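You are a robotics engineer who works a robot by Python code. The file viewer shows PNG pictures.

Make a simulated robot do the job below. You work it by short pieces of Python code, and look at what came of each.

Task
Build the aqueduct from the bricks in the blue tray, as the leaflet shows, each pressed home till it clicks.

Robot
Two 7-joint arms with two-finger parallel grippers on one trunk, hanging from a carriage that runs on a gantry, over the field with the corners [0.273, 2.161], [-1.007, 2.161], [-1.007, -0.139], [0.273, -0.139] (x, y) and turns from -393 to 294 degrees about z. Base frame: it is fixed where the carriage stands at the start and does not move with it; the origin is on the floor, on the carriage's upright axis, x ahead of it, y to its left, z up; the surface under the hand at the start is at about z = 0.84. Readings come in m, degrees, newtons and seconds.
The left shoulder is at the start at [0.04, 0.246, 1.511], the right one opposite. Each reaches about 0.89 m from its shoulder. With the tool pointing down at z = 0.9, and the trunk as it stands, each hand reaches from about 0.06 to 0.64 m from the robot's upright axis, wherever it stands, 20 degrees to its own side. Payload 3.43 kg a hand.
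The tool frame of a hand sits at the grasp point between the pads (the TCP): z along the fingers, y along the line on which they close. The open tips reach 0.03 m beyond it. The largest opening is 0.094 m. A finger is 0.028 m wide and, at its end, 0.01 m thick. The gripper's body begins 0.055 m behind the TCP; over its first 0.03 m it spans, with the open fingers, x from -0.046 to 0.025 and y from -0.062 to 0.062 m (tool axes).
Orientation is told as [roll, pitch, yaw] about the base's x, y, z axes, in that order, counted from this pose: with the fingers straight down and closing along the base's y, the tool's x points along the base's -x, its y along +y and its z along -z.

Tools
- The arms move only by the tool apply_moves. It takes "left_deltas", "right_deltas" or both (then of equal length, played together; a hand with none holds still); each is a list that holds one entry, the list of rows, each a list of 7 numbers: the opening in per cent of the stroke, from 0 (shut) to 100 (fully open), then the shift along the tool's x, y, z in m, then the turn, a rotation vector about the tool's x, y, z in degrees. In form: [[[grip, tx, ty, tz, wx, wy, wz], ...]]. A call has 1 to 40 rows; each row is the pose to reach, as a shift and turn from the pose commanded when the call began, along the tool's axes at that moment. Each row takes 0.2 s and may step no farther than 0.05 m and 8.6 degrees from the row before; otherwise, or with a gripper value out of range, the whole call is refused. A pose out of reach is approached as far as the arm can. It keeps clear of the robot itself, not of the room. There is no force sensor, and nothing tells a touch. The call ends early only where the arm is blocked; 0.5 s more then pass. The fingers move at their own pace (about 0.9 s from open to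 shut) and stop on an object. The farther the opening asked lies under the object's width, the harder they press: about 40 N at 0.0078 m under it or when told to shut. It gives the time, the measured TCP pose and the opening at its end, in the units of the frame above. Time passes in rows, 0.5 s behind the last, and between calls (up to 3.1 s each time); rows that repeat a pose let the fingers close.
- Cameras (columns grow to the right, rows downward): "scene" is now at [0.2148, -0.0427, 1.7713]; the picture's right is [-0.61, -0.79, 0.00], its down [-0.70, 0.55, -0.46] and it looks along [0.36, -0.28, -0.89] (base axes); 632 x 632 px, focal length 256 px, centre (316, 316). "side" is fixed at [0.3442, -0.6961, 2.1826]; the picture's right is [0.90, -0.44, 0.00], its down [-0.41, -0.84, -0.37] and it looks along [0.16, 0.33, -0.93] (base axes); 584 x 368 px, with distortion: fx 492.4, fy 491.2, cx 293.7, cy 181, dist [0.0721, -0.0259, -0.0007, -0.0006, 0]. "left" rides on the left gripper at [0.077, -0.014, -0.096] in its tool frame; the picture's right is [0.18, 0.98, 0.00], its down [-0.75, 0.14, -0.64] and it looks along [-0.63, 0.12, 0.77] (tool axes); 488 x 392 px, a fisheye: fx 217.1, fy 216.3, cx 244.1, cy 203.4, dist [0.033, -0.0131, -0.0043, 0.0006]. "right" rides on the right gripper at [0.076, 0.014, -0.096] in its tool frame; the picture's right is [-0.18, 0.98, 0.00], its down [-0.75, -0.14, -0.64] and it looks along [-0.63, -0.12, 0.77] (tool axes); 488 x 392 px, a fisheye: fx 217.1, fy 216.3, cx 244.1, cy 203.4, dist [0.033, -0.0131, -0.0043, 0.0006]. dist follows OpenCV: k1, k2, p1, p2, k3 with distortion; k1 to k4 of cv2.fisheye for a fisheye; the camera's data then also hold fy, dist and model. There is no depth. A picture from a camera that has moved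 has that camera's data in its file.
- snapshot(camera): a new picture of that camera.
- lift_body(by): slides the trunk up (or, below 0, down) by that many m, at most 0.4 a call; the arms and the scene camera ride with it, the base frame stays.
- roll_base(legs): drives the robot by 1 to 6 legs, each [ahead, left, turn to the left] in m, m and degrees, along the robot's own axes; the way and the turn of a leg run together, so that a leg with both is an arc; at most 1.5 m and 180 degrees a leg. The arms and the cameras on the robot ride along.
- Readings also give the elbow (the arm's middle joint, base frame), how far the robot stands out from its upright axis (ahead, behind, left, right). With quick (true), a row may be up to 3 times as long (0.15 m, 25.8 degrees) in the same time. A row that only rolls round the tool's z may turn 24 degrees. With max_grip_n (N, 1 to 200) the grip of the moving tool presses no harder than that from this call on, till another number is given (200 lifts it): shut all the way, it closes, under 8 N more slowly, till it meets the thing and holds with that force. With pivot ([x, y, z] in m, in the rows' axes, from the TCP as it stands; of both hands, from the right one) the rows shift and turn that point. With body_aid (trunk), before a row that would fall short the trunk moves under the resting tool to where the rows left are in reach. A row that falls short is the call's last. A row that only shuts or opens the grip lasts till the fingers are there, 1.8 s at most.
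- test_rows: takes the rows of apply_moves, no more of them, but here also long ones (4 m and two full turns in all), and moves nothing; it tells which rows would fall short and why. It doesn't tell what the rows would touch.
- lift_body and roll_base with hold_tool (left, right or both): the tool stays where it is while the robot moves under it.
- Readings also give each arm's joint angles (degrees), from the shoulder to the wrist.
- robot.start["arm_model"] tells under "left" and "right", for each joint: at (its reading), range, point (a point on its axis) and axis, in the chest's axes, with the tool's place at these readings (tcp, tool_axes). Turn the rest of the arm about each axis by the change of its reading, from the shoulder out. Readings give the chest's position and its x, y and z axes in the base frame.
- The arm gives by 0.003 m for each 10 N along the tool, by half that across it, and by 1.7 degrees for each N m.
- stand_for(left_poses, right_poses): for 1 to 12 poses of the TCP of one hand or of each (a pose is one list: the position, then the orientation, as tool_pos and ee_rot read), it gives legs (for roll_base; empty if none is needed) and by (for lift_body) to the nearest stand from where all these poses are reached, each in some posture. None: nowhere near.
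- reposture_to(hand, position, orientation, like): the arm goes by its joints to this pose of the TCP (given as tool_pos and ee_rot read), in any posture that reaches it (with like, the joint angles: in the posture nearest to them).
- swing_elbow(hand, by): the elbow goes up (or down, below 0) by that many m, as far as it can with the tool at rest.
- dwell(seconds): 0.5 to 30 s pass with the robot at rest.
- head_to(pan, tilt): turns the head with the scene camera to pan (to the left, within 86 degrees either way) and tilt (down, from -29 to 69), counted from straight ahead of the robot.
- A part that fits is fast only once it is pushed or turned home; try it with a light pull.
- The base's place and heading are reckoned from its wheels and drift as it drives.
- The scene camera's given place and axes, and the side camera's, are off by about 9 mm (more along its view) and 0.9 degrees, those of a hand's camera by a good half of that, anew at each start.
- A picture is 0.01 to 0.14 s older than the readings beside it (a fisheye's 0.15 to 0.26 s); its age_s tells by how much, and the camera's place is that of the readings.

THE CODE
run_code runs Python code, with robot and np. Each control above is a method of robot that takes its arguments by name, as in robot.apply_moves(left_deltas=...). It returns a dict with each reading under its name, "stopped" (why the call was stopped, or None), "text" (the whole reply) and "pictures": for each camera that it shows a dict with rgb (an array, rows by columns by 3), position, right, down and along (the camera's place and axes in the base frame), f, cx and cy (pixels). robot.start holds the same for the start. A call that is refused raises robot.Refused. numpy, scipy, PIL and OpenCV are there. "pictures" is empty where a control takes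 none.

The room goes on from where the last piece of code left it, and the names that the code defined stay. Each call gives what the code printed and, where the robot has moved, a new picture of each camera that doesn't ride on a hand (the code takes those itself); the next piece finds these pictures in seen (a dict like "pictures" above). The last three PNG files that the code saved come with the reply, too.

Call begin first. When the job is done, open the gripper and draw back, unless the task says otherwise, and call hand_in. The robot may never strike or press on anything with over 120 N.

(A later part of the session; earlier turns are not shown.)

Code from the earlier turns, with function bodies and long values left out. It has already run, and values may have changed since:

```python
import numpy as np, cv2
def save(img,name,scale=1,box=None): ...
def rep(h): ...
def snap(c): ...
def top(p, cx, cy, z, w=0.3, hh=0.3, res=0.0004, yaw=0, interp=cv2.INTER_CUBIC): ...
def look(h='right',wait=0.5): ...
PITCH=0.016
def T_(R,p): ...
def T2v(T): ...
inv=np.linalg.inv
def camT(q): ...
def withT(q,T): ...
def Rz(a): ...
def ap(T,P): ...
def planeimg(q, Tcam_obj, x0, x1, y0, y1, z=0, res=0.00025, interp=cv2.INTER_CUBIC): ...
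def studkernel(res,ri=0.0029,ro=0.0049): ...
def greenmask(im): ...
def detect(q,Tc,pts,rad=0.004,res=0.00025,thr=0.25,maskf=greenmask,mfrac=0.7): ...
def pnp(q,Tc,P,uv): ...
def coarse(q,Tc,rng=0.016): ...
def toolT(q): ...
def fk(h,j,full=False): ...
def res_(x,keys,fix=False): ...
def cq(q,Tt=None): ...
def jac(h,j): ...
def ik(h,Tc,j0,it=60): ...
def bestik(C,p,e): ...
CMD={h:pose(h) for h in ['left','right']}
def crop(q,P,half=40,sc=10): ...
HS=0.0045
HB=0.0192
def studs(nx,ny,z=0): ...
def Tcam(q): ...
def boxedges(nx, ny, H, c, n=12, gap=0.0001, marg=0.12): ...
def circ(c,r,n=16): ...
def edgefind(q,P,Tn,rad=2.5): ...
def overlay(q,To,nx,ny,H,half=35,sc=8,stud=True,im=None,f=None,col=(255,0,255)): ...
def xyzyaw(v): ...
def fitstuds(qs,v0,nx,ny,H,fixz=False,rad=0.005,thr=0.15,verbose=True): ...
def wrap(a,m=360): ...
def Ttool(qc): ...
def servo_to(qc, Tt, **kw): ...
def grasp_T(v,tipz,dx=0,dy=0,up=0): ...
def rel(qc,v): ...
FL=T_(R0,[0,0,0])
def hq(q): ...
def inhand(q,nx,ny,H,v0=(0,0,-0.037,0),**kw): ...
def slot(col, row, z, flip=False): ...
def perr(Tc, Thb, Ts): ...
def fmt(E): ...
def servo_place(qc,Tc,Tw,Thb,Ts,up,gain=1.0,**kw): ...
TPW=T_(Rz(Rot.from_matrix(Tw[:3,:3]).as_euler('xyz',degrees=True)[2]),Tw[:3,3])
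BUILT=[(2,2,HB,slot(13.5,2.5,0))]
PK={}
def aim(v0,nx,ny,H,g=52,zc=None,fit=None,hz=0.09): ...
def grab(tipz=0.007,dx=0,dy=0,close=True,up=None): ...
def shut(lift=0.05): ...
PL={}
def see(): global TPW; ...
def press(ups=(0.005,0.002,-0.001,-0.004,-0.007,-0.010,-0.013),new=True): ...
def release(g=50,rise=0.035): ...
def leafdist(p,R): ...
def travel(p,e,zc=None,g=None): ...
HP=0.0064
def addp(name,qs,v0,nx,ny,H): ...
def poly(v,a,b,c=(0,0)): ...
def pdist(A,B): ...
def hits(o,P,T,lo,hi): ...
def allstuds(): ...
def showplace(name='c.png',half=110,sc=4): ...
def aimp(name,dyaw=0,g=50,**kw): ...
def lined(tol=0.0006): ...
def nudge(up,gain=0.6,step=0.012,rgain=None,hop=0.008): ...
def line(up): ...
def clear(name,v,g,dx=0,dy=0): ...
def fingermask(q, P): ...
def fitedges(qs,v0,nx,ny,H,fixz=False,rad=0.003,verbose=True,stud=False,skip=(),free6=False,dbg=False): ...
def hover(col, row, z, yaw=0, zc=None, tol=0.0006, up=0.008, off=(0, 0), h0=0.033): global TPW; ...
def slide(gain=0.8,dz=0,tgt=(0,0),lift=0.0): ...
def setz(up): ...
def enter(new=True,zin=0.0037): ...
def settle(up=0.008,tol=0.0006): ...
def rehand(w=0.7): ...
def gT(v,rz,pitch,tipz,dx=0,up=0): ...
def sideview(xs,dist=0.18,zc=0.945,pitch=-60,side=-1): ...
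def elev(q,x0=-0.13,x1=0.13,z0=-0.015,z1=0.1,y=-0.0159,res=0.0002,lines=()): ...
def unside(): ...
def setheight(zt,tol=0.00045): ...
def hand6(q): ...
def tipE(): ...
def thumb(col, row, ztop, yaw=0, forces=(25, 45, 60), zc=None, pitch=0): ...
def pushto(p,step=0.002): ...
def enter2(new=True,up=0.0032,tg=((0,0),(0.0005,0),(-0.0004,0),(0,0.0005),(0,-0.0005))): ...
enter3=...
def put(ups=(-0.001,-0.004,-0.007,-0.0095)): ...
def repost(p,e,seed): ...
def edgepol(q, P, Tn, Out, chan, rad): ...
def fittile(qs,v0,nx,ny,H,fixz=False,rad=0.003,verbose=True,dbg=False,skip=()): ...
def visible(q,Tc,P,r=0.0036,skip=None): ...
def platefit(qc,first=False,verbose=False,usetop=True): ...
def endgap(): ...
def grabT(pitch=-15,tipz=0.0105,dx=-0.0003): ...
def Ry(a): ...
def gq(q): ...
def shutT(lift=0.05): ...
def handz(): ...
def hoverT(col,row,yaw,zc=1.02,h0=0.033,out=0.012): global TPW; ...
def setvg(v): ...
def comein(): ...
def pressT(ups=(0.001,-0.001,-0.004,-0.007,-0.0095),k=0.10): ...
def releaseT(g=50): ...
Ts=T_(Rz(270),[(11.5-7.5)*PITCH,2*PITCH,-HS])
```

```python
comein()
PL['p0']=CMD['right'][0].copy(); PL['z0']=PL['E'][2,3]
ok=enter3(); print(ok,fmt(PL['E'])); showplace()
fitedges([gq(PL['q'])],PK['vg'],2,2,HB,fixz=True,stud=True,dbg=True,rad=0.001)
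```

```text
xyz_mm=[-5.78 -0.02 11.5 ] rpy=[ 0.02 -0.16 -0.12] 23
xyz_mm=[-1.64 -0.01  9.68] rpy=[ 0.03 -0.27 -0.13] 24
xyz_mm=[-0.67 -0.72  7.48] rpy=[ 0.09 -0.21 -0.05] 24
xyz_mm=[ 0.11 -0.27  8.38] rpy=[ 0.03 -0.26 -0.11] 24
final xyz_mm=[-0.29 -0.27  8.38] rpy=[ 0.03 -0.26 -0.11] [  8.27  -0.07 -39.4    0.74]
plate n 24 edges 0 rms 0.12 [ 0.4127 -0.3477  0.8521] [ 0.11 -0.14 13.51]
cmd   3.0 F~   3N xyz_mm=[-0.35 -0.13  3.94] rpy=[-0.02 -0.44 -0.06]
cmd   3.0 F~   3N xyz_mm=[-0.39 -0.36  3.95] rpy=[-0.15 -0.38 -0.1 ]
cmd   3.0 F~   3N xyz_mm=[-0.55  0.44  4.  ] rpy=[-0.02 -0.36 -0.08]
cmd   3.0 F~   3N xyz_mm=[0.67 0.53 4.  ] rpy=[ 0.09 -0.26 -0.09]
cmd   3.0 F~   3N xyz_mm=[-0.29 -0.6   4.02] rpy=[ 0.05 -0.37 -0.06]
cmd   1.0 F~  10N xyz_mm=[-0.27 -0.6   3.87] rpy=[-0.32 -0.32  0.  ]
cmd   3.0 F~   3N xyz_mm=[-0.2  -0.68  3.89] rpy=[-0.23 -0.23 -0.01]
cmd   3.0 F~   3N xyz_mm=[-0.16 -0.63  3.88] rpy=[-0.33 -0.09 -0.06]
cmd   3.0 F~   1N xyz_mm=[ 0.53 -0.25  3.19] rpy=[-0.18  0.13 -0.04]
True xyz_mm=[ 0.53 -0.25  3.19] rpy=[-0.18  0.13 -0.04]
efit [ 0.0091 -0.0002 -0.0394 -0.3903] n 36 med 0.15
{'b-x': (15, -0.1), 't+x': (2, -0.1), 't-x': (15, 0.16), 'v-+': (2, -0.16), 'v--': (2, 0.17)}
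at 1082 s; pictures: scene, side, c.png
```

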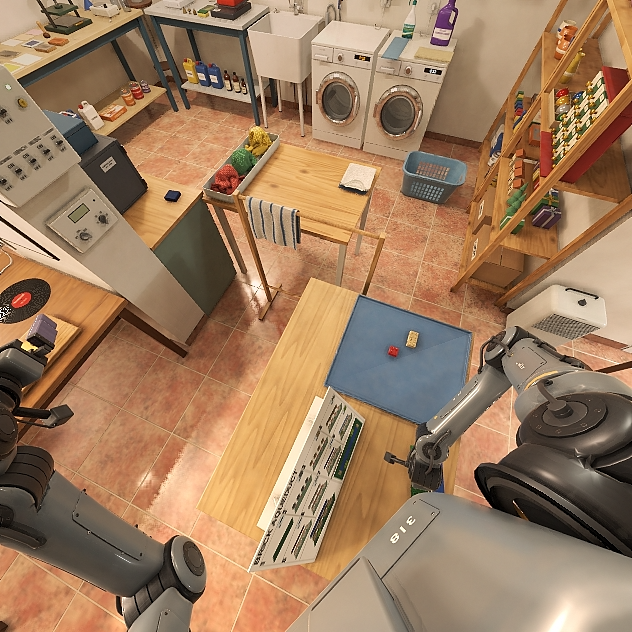

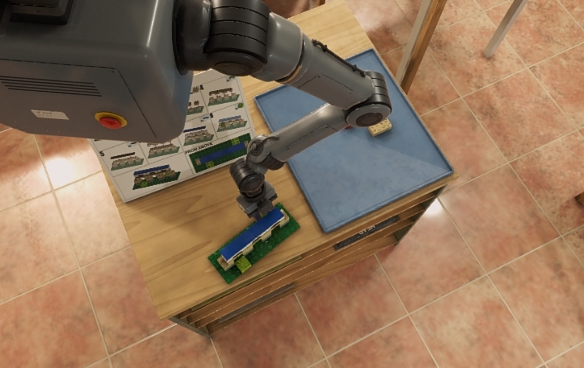

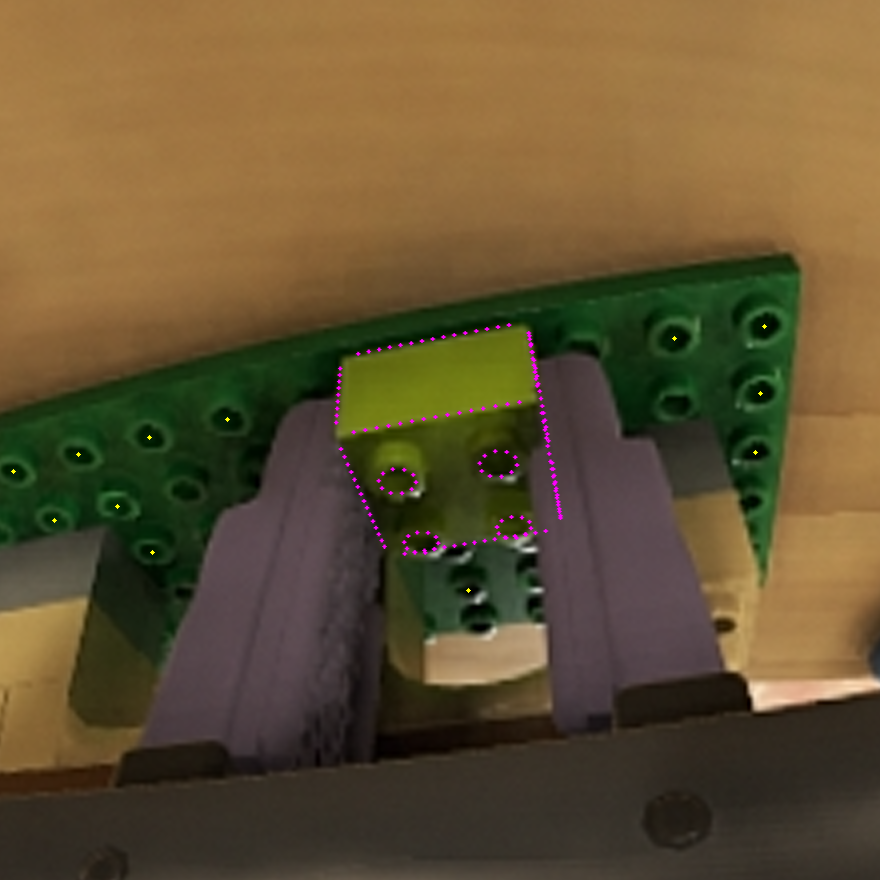

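```python
pressT((0.001,-0.001,-0.004,-0.007,-0.010))
```

```text
cmd   1.0 F~   5N xyz_mm=[ 0.47 -0.24  2.64] rpy=[-0.23  0.01  0.04] hand [  9.1   -0.21 -39.4   -0.53] plate [ 0.4125 -0.3475  0.8516]
cmd  -1.0 F~   8N xyz_mm=[ 0.52 -0.23  1.41] rpy=[-0.3  -0.16  0.04] hand [  9.15  -0.25 -39.4   -0.55] plate [ 0.4125 -0.3471  0.8516]
cmd  -4.0 F~  12N xyz_mm=[ 0.43 -0.2  -0.26] rpy=[-0.29 -0.19  0.02] hand [  9.12  -0.2  -39.4   -0.54] plate [ 0.4123 -0.347   0.8514]
cmd  -7.0 F~  22N xyz_mm=[ 0.47 -0.17 -0.28] rpy=[-0.29 -0.18  0.04] hand [  9.11  -0.2  -39.4   -0.48] plate [ 0.4123 -0.347   0.8514]
cmd -10.0 F~  32N xyz_mm=[ 0.44 -0.23 -0.33] rpy=[-0.26 -0.02  0.04] hand [  9.14  -0.16 -39.4   -0.41] plate [ 0.4124 -0.347   0.8515]
at 1088 s; pictures: scene, side, c.png
```

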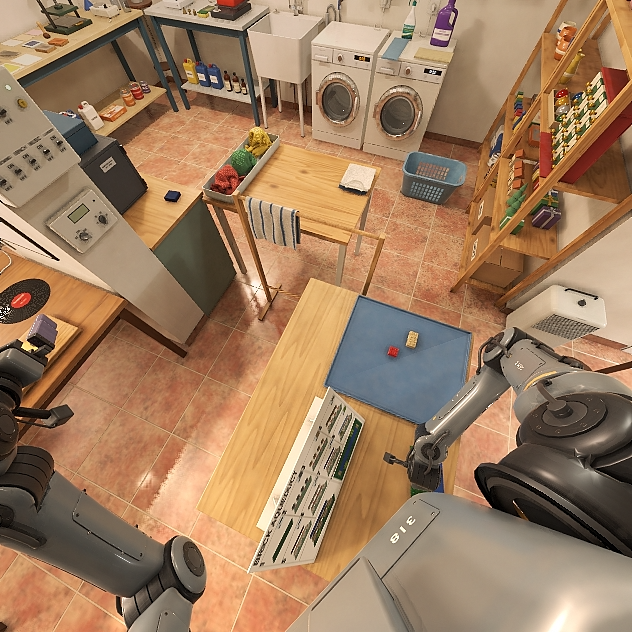

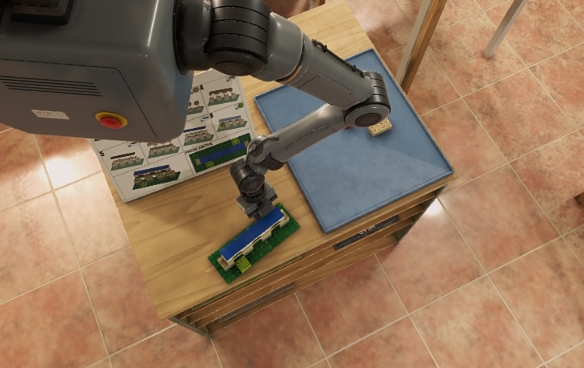

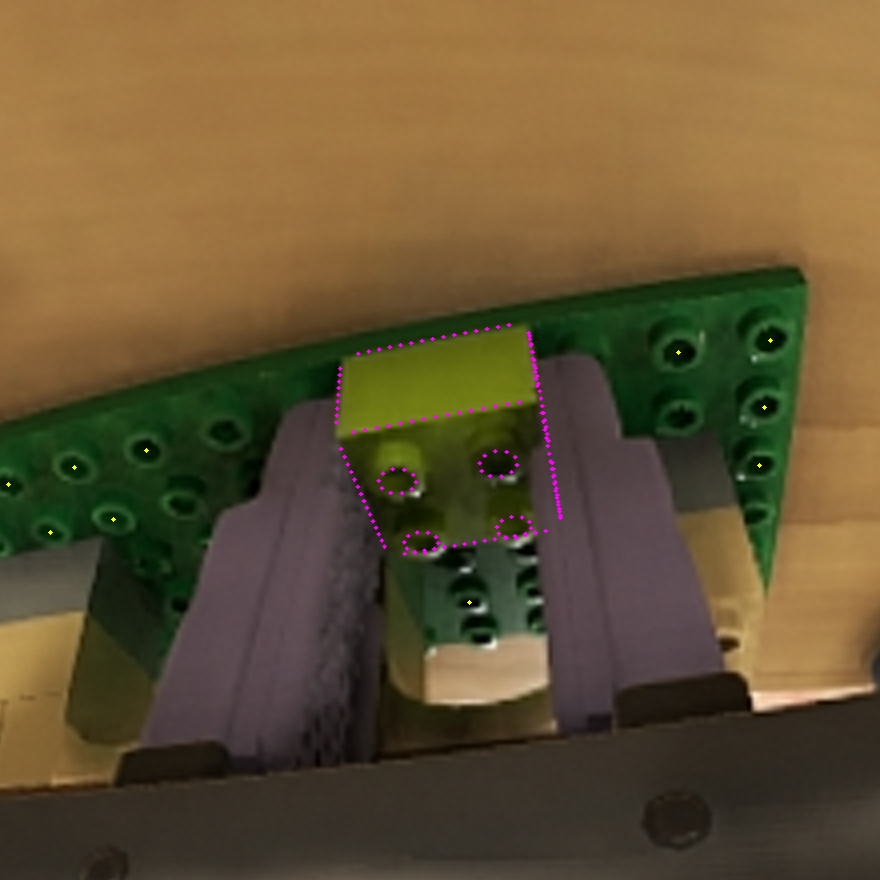

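```python
releaseT(); print(len(BUILT),rep('right'))
```

```text
plate n 35 edges 0 rms 0.17 [ 0.4123 -0.3469  0.8507] [-0.11 -0.04 13.44]
fit [-0.0003 -0.      0.0002 -0.3234] n [4] rms 0.07
fit [-0.0001 -0.0001  0.     -0.3341] n [4] rms 0.07
20 right t=1092.6 pos=[0.4607, -0.2681, 0.9349] rot=[-0.2, -14.7, -76.4] w=0.0938 err_mm=[ 0.6 -1.5 -0.2] j=[12.6, 50.7, -100.5, 112.2, -39.7, -64.1, -92.0]
at 1093 s; pictures: scene, side, d.png
```

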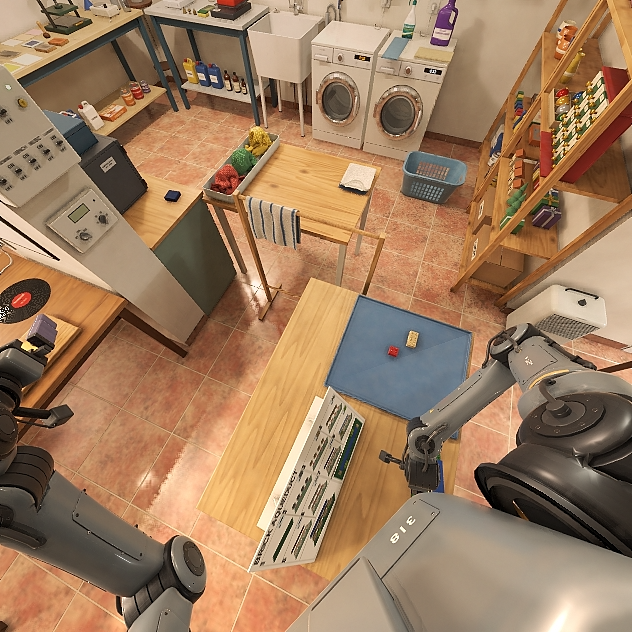

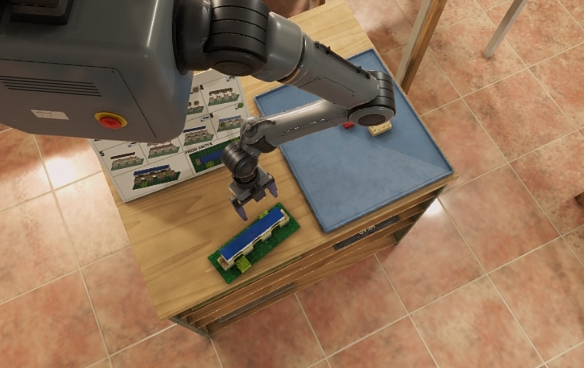

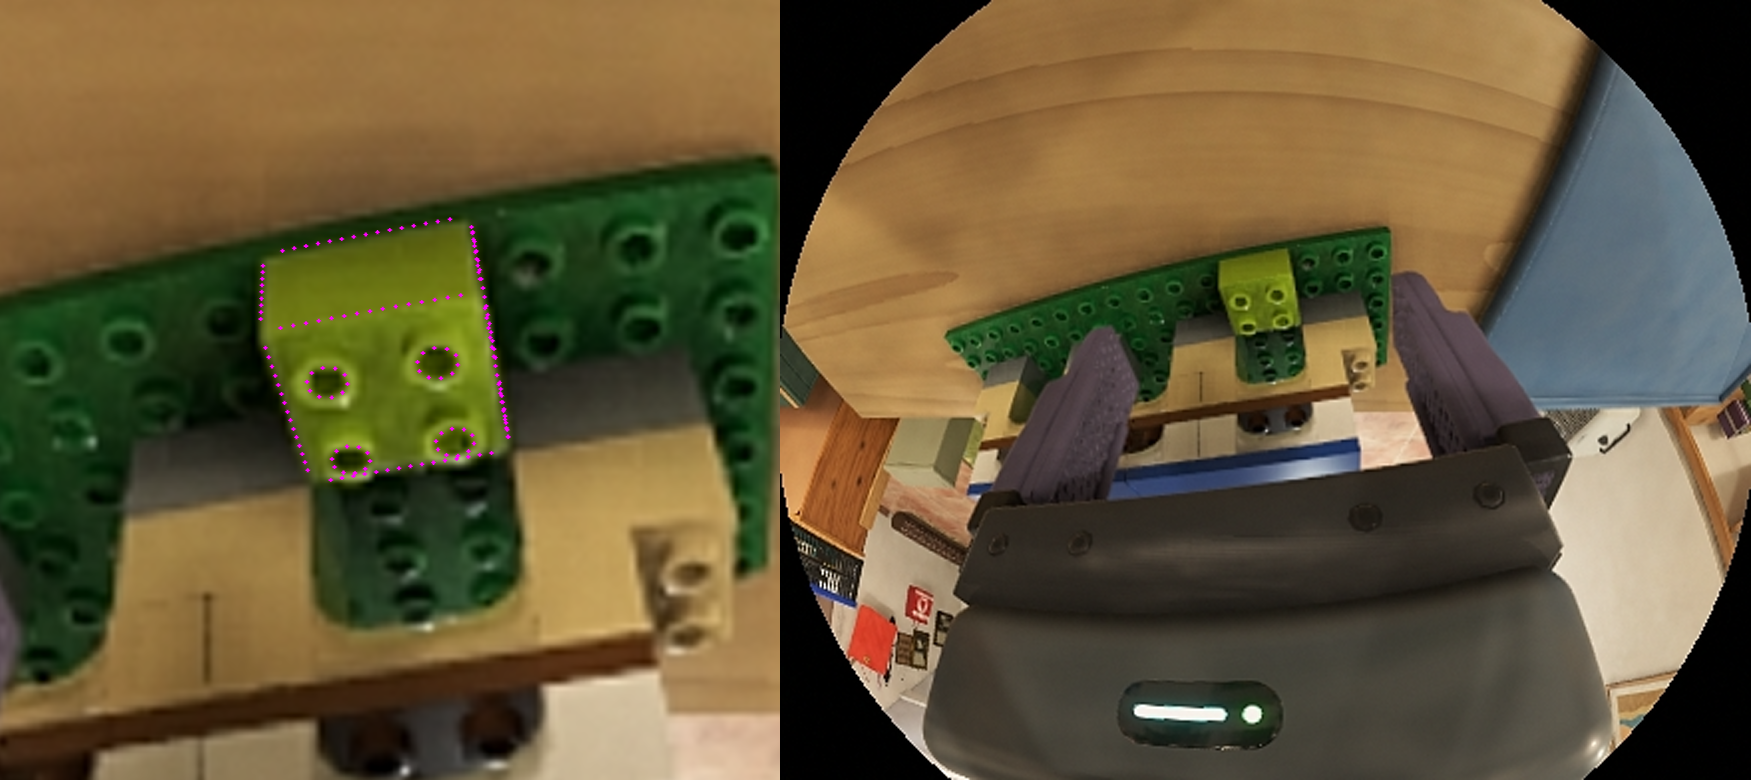

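```python
TPW=T_(Rz(13.4),[0.4124,-0.3468,0.8514])
p=ap(TPW,[-0.05,-0.11,0]); travel([p[0],p[1],1.04],[0,0,103.4],zc=1.04,g=100)
SV=sideview([-0.064,0.0,0.064],dist=0.195,zc=0.95)
L=[0,HB,2*HB,3*HB,3*HB+HP,4*HB+HP,4*HB+2*HP]
for q,n in zip(SV,'abc'):
    save(elev(q,z1=0.105,res=0.00018,lines=L),n+'.png')
```

```text
leaflet clearance 0.168 0.347
right t=1100.4 pos=[0.3889, -0.4649, 1.0413] rot=[0.1, 0.0, 103.3] w=0.0938 err_mm=[-0.4  0.5  1.3] j=[-30.3, 58.2, -113.9, 113.0, 71.6, -37.0, 4.4]
leaflet clearance 0.306 0.306
right t=1101.2 pos=[0.385, -0.4372, 0.9996] rot=[0.0, 0.1, 103.5] w=0.0938 err_mm=[ 1.2  1.2 -0.4] j=[-26.6, 55.1, -110.3, 109.7, 63.8, -41.4, 8.4]
right t=1104.2 pos=[0.3838, -0.4288, 0.9647] rot=[-0.2, -60.0, 103.7] w=0.0938 err_mm=[ 0.  -0.4  0.4] j=[-47.6, 30.3, -76.0, 43.4, 78.1, 47.8, 46.1]
right t=1105.6 pos=[0.4457, -0.4122, 0.9627] rot=[0.0, -59.9, 103.5] w=0.0938 err_mm=[-0.3  1.4 -1.6] j=[-46.3, 40.5, -74.1, 55.0, 71.9, 46.3, 43.8]
right t=1106.9 pos=[0.5082, -0.4, 0.9631] rot=[-0.1, -60.0, 103.6] w=0.0938 err_mm=[-0.1 -1.2 -1.2] j=[-44.1, 46.7, -72.2, 58.0, 70.1, 46.3, 47.6]
plate n 34 edges 0 rms 0.17 [ 0.414  -0.3479  0.8515] [-0.08  0.06 13.56]
plate n 37 edges 0 rms 0.13 [ 0.4136 -0.3482  0.851 ] [-0.28  0.05 13.67]
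plate n 32 edges 0 rms 0.12 [ 0.4138 -0.349   0.8518] [-0.11  0.01 13.39]
at 1107 s; pictures: scene, side, a.png, b.png, c.png
```

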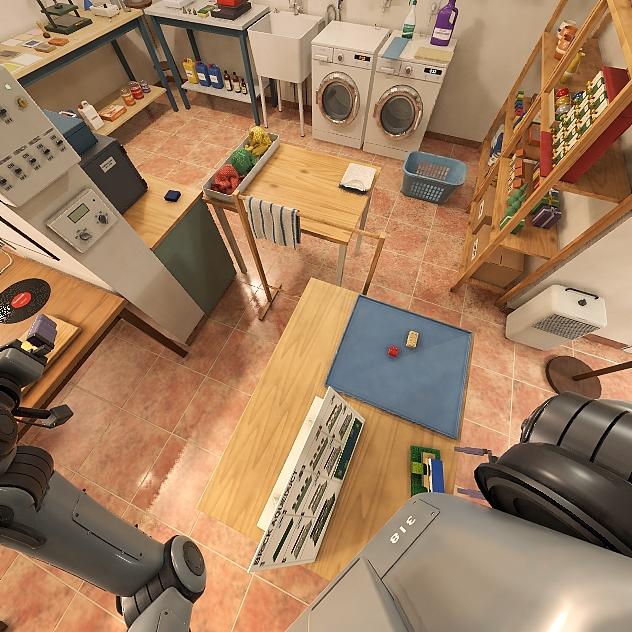

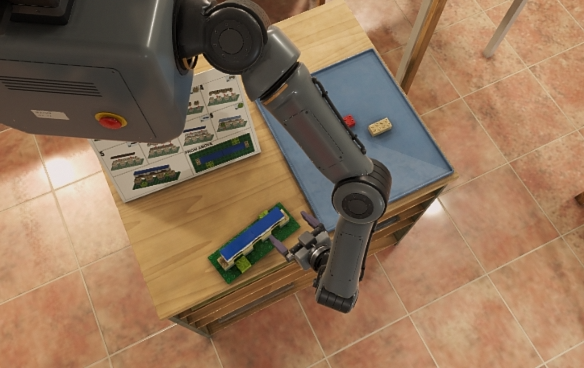

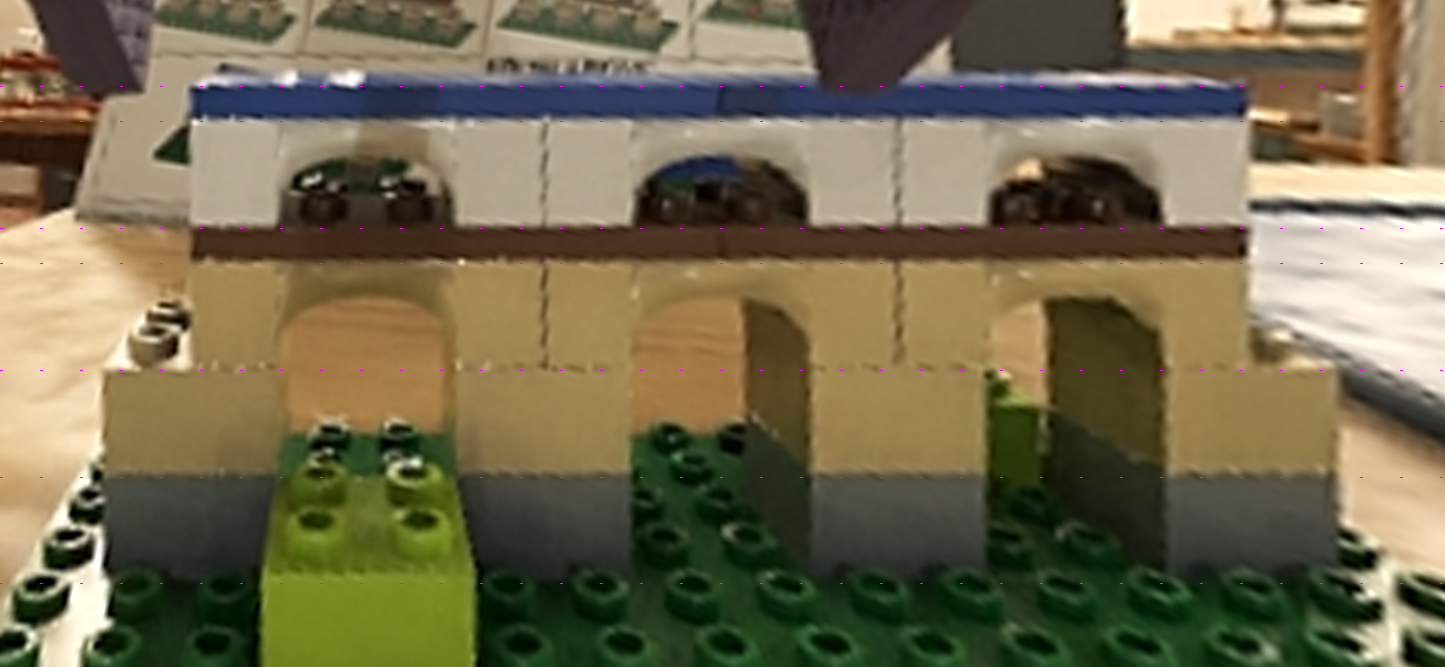

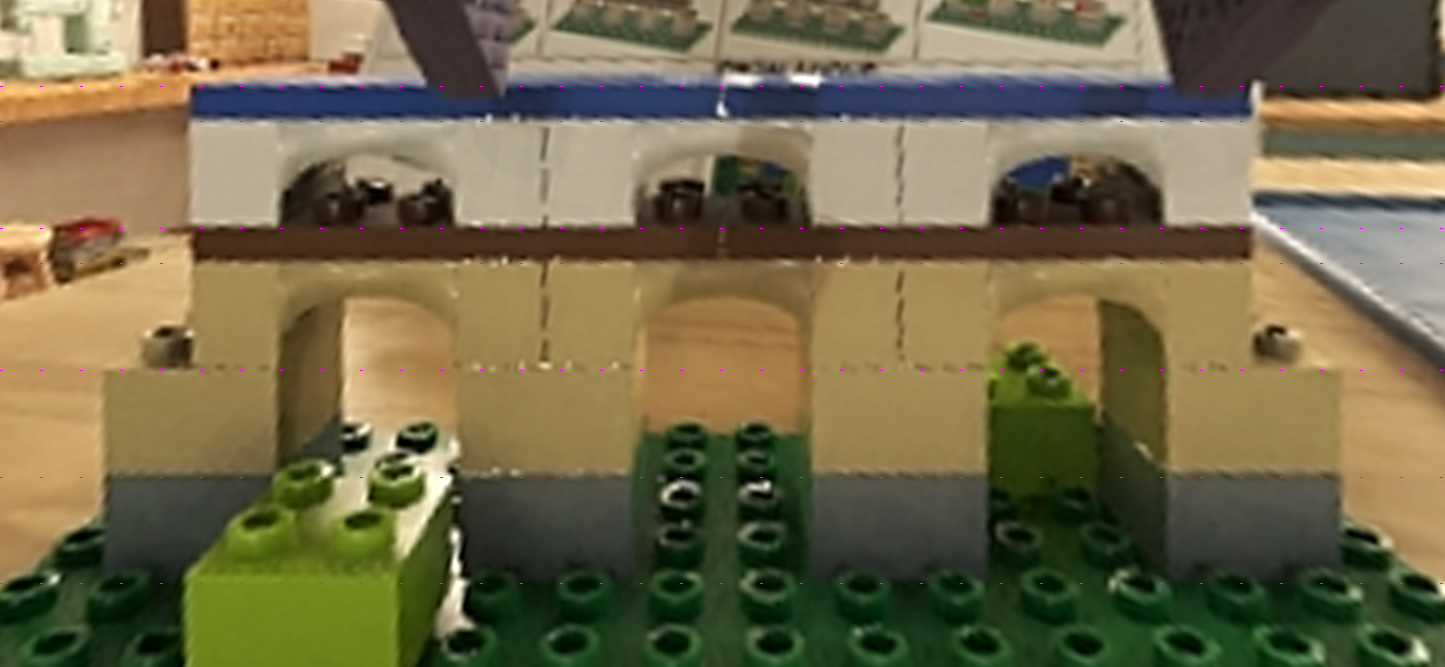

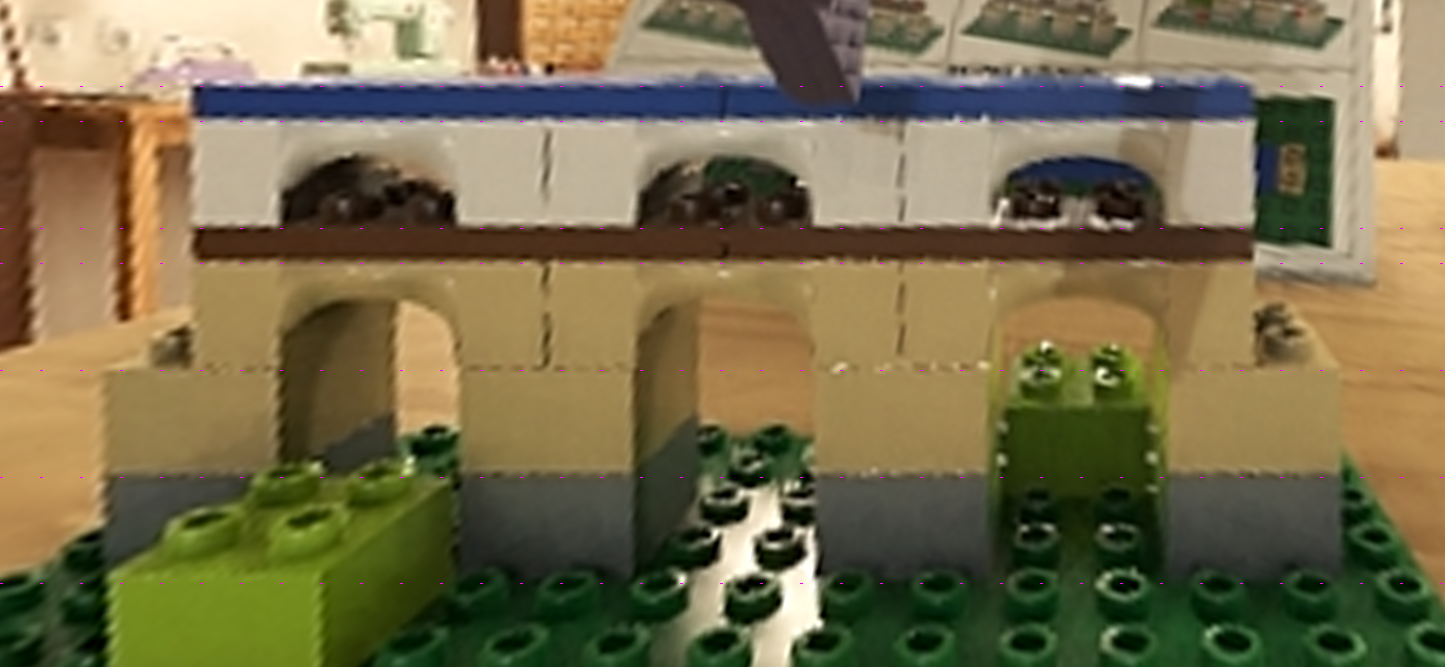

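```python
unside()
p=ap(TPW,[0.0,0.06,0]); travel([p[0],p[1],1.10],[0,0,103.4],zc=1.10,g=100)
q=cq(look()); Tc,Tw=platefit(q,verbose=True)
save(top(withT(q,Tc),0,0,0.01,0.36,0.16,0.0003),'a.png')
```

```text
leaflet clearance 0.222 0.222
right t=1112.8 pos=[0.4013, -0.2898, 1.1018] rot=[0.2, 0.1, 103.3] w=0.0938 err_mm=[ 2.8 -1.4  1.8] j=[-51.2, 49.0, -74.8, 140.8, 80.9, -50.8, -44.9]
plate n 46 edges 0 rms 0.19 [ 0.4138 -0.3473  0.8516] [-0.07 -0.12 13.39]
at 1113 s; pictures: scene, side, a.png
```

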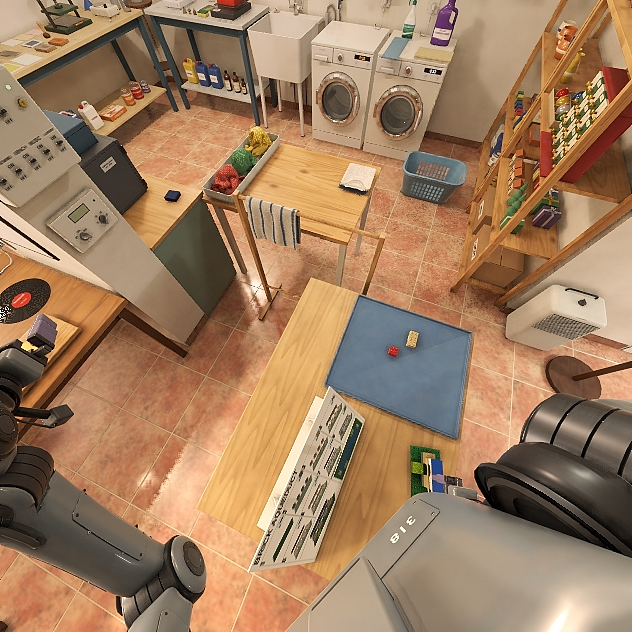

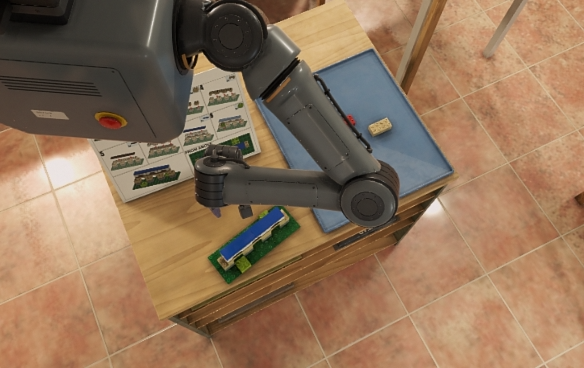

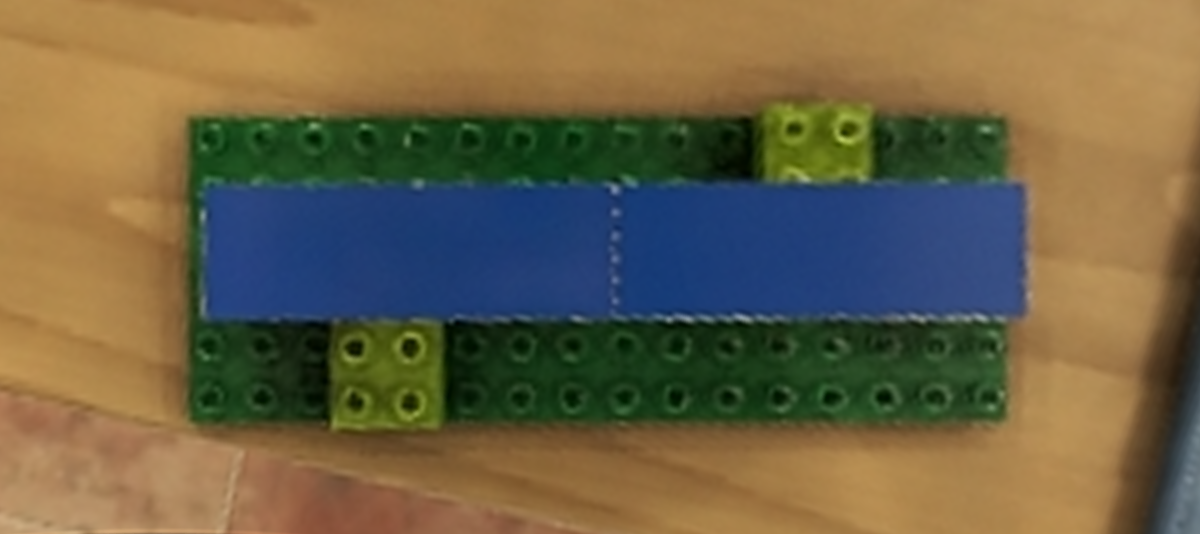

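```python
travel([0.68,-0.40,1.10],[0,0,103.4],zc=1.10,g=100)
r=robot.dwell(seconds=2); print(r['right_width'],r['left_width'],r['left_tool_pos'],r['stopped'])
s=snap('side'); save(s['rgb'],'a.png',4,box=(150,120,400,320))
```

```text
leaflet clearance 0.222 0.331
right t=1115.3 pos=[0.6811, -0.4018, 1.1002] rot=[0.2, 0.0, 103.3] w=0.0938 err_mm=[ 1.1 -1.8  0.2] j=[-41.8, 110.7, -73.1, 126.0, 26.9, -16.9, 44.4]
0.0938 0.094 [0.3537, 0.5326, 1.4347] None
at 1117 s; pictures: scene, side, a.png
```

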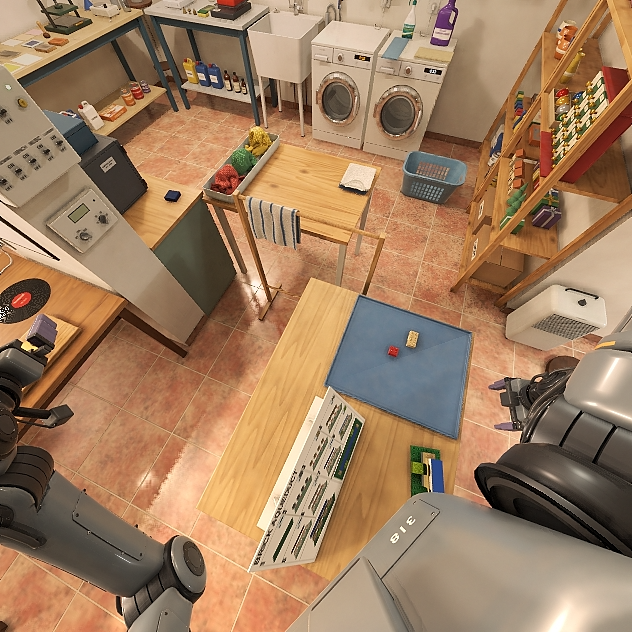

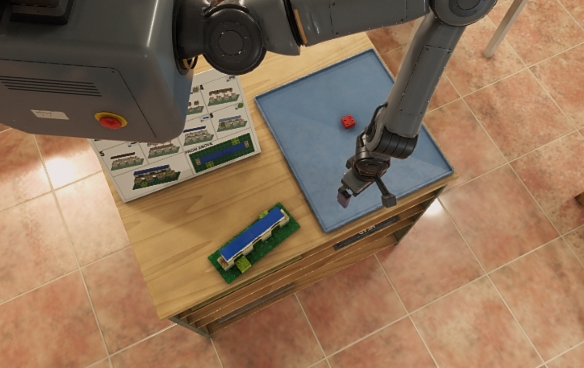

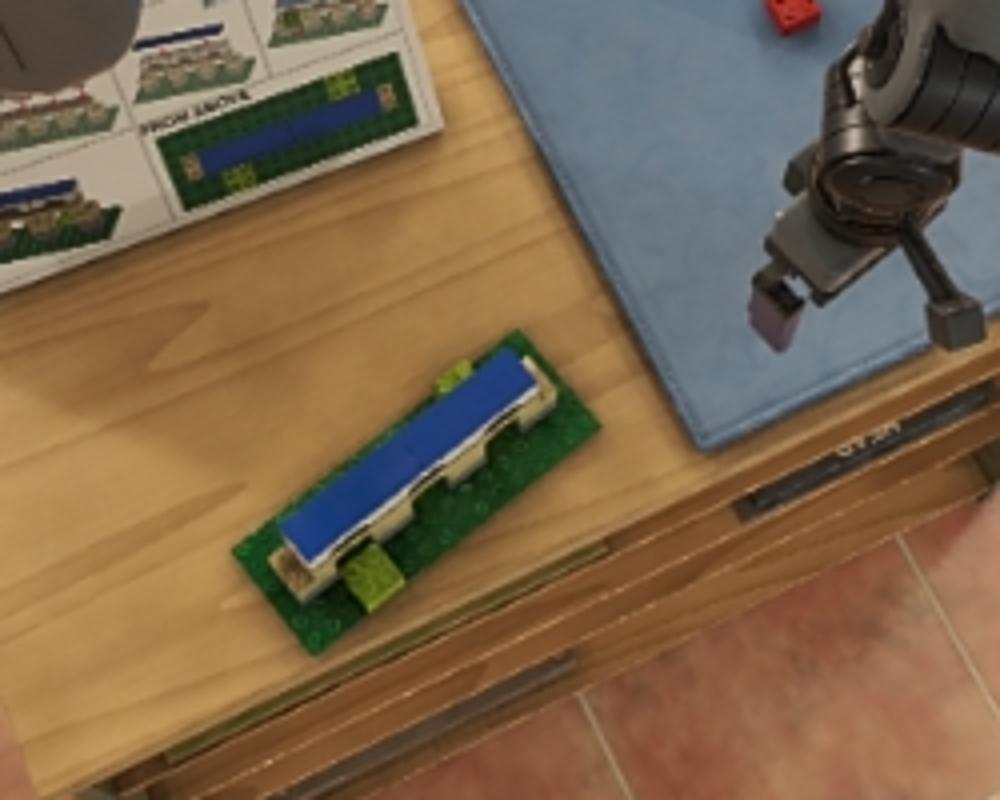

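Request:
hand_in()

```text
Handed in.
```

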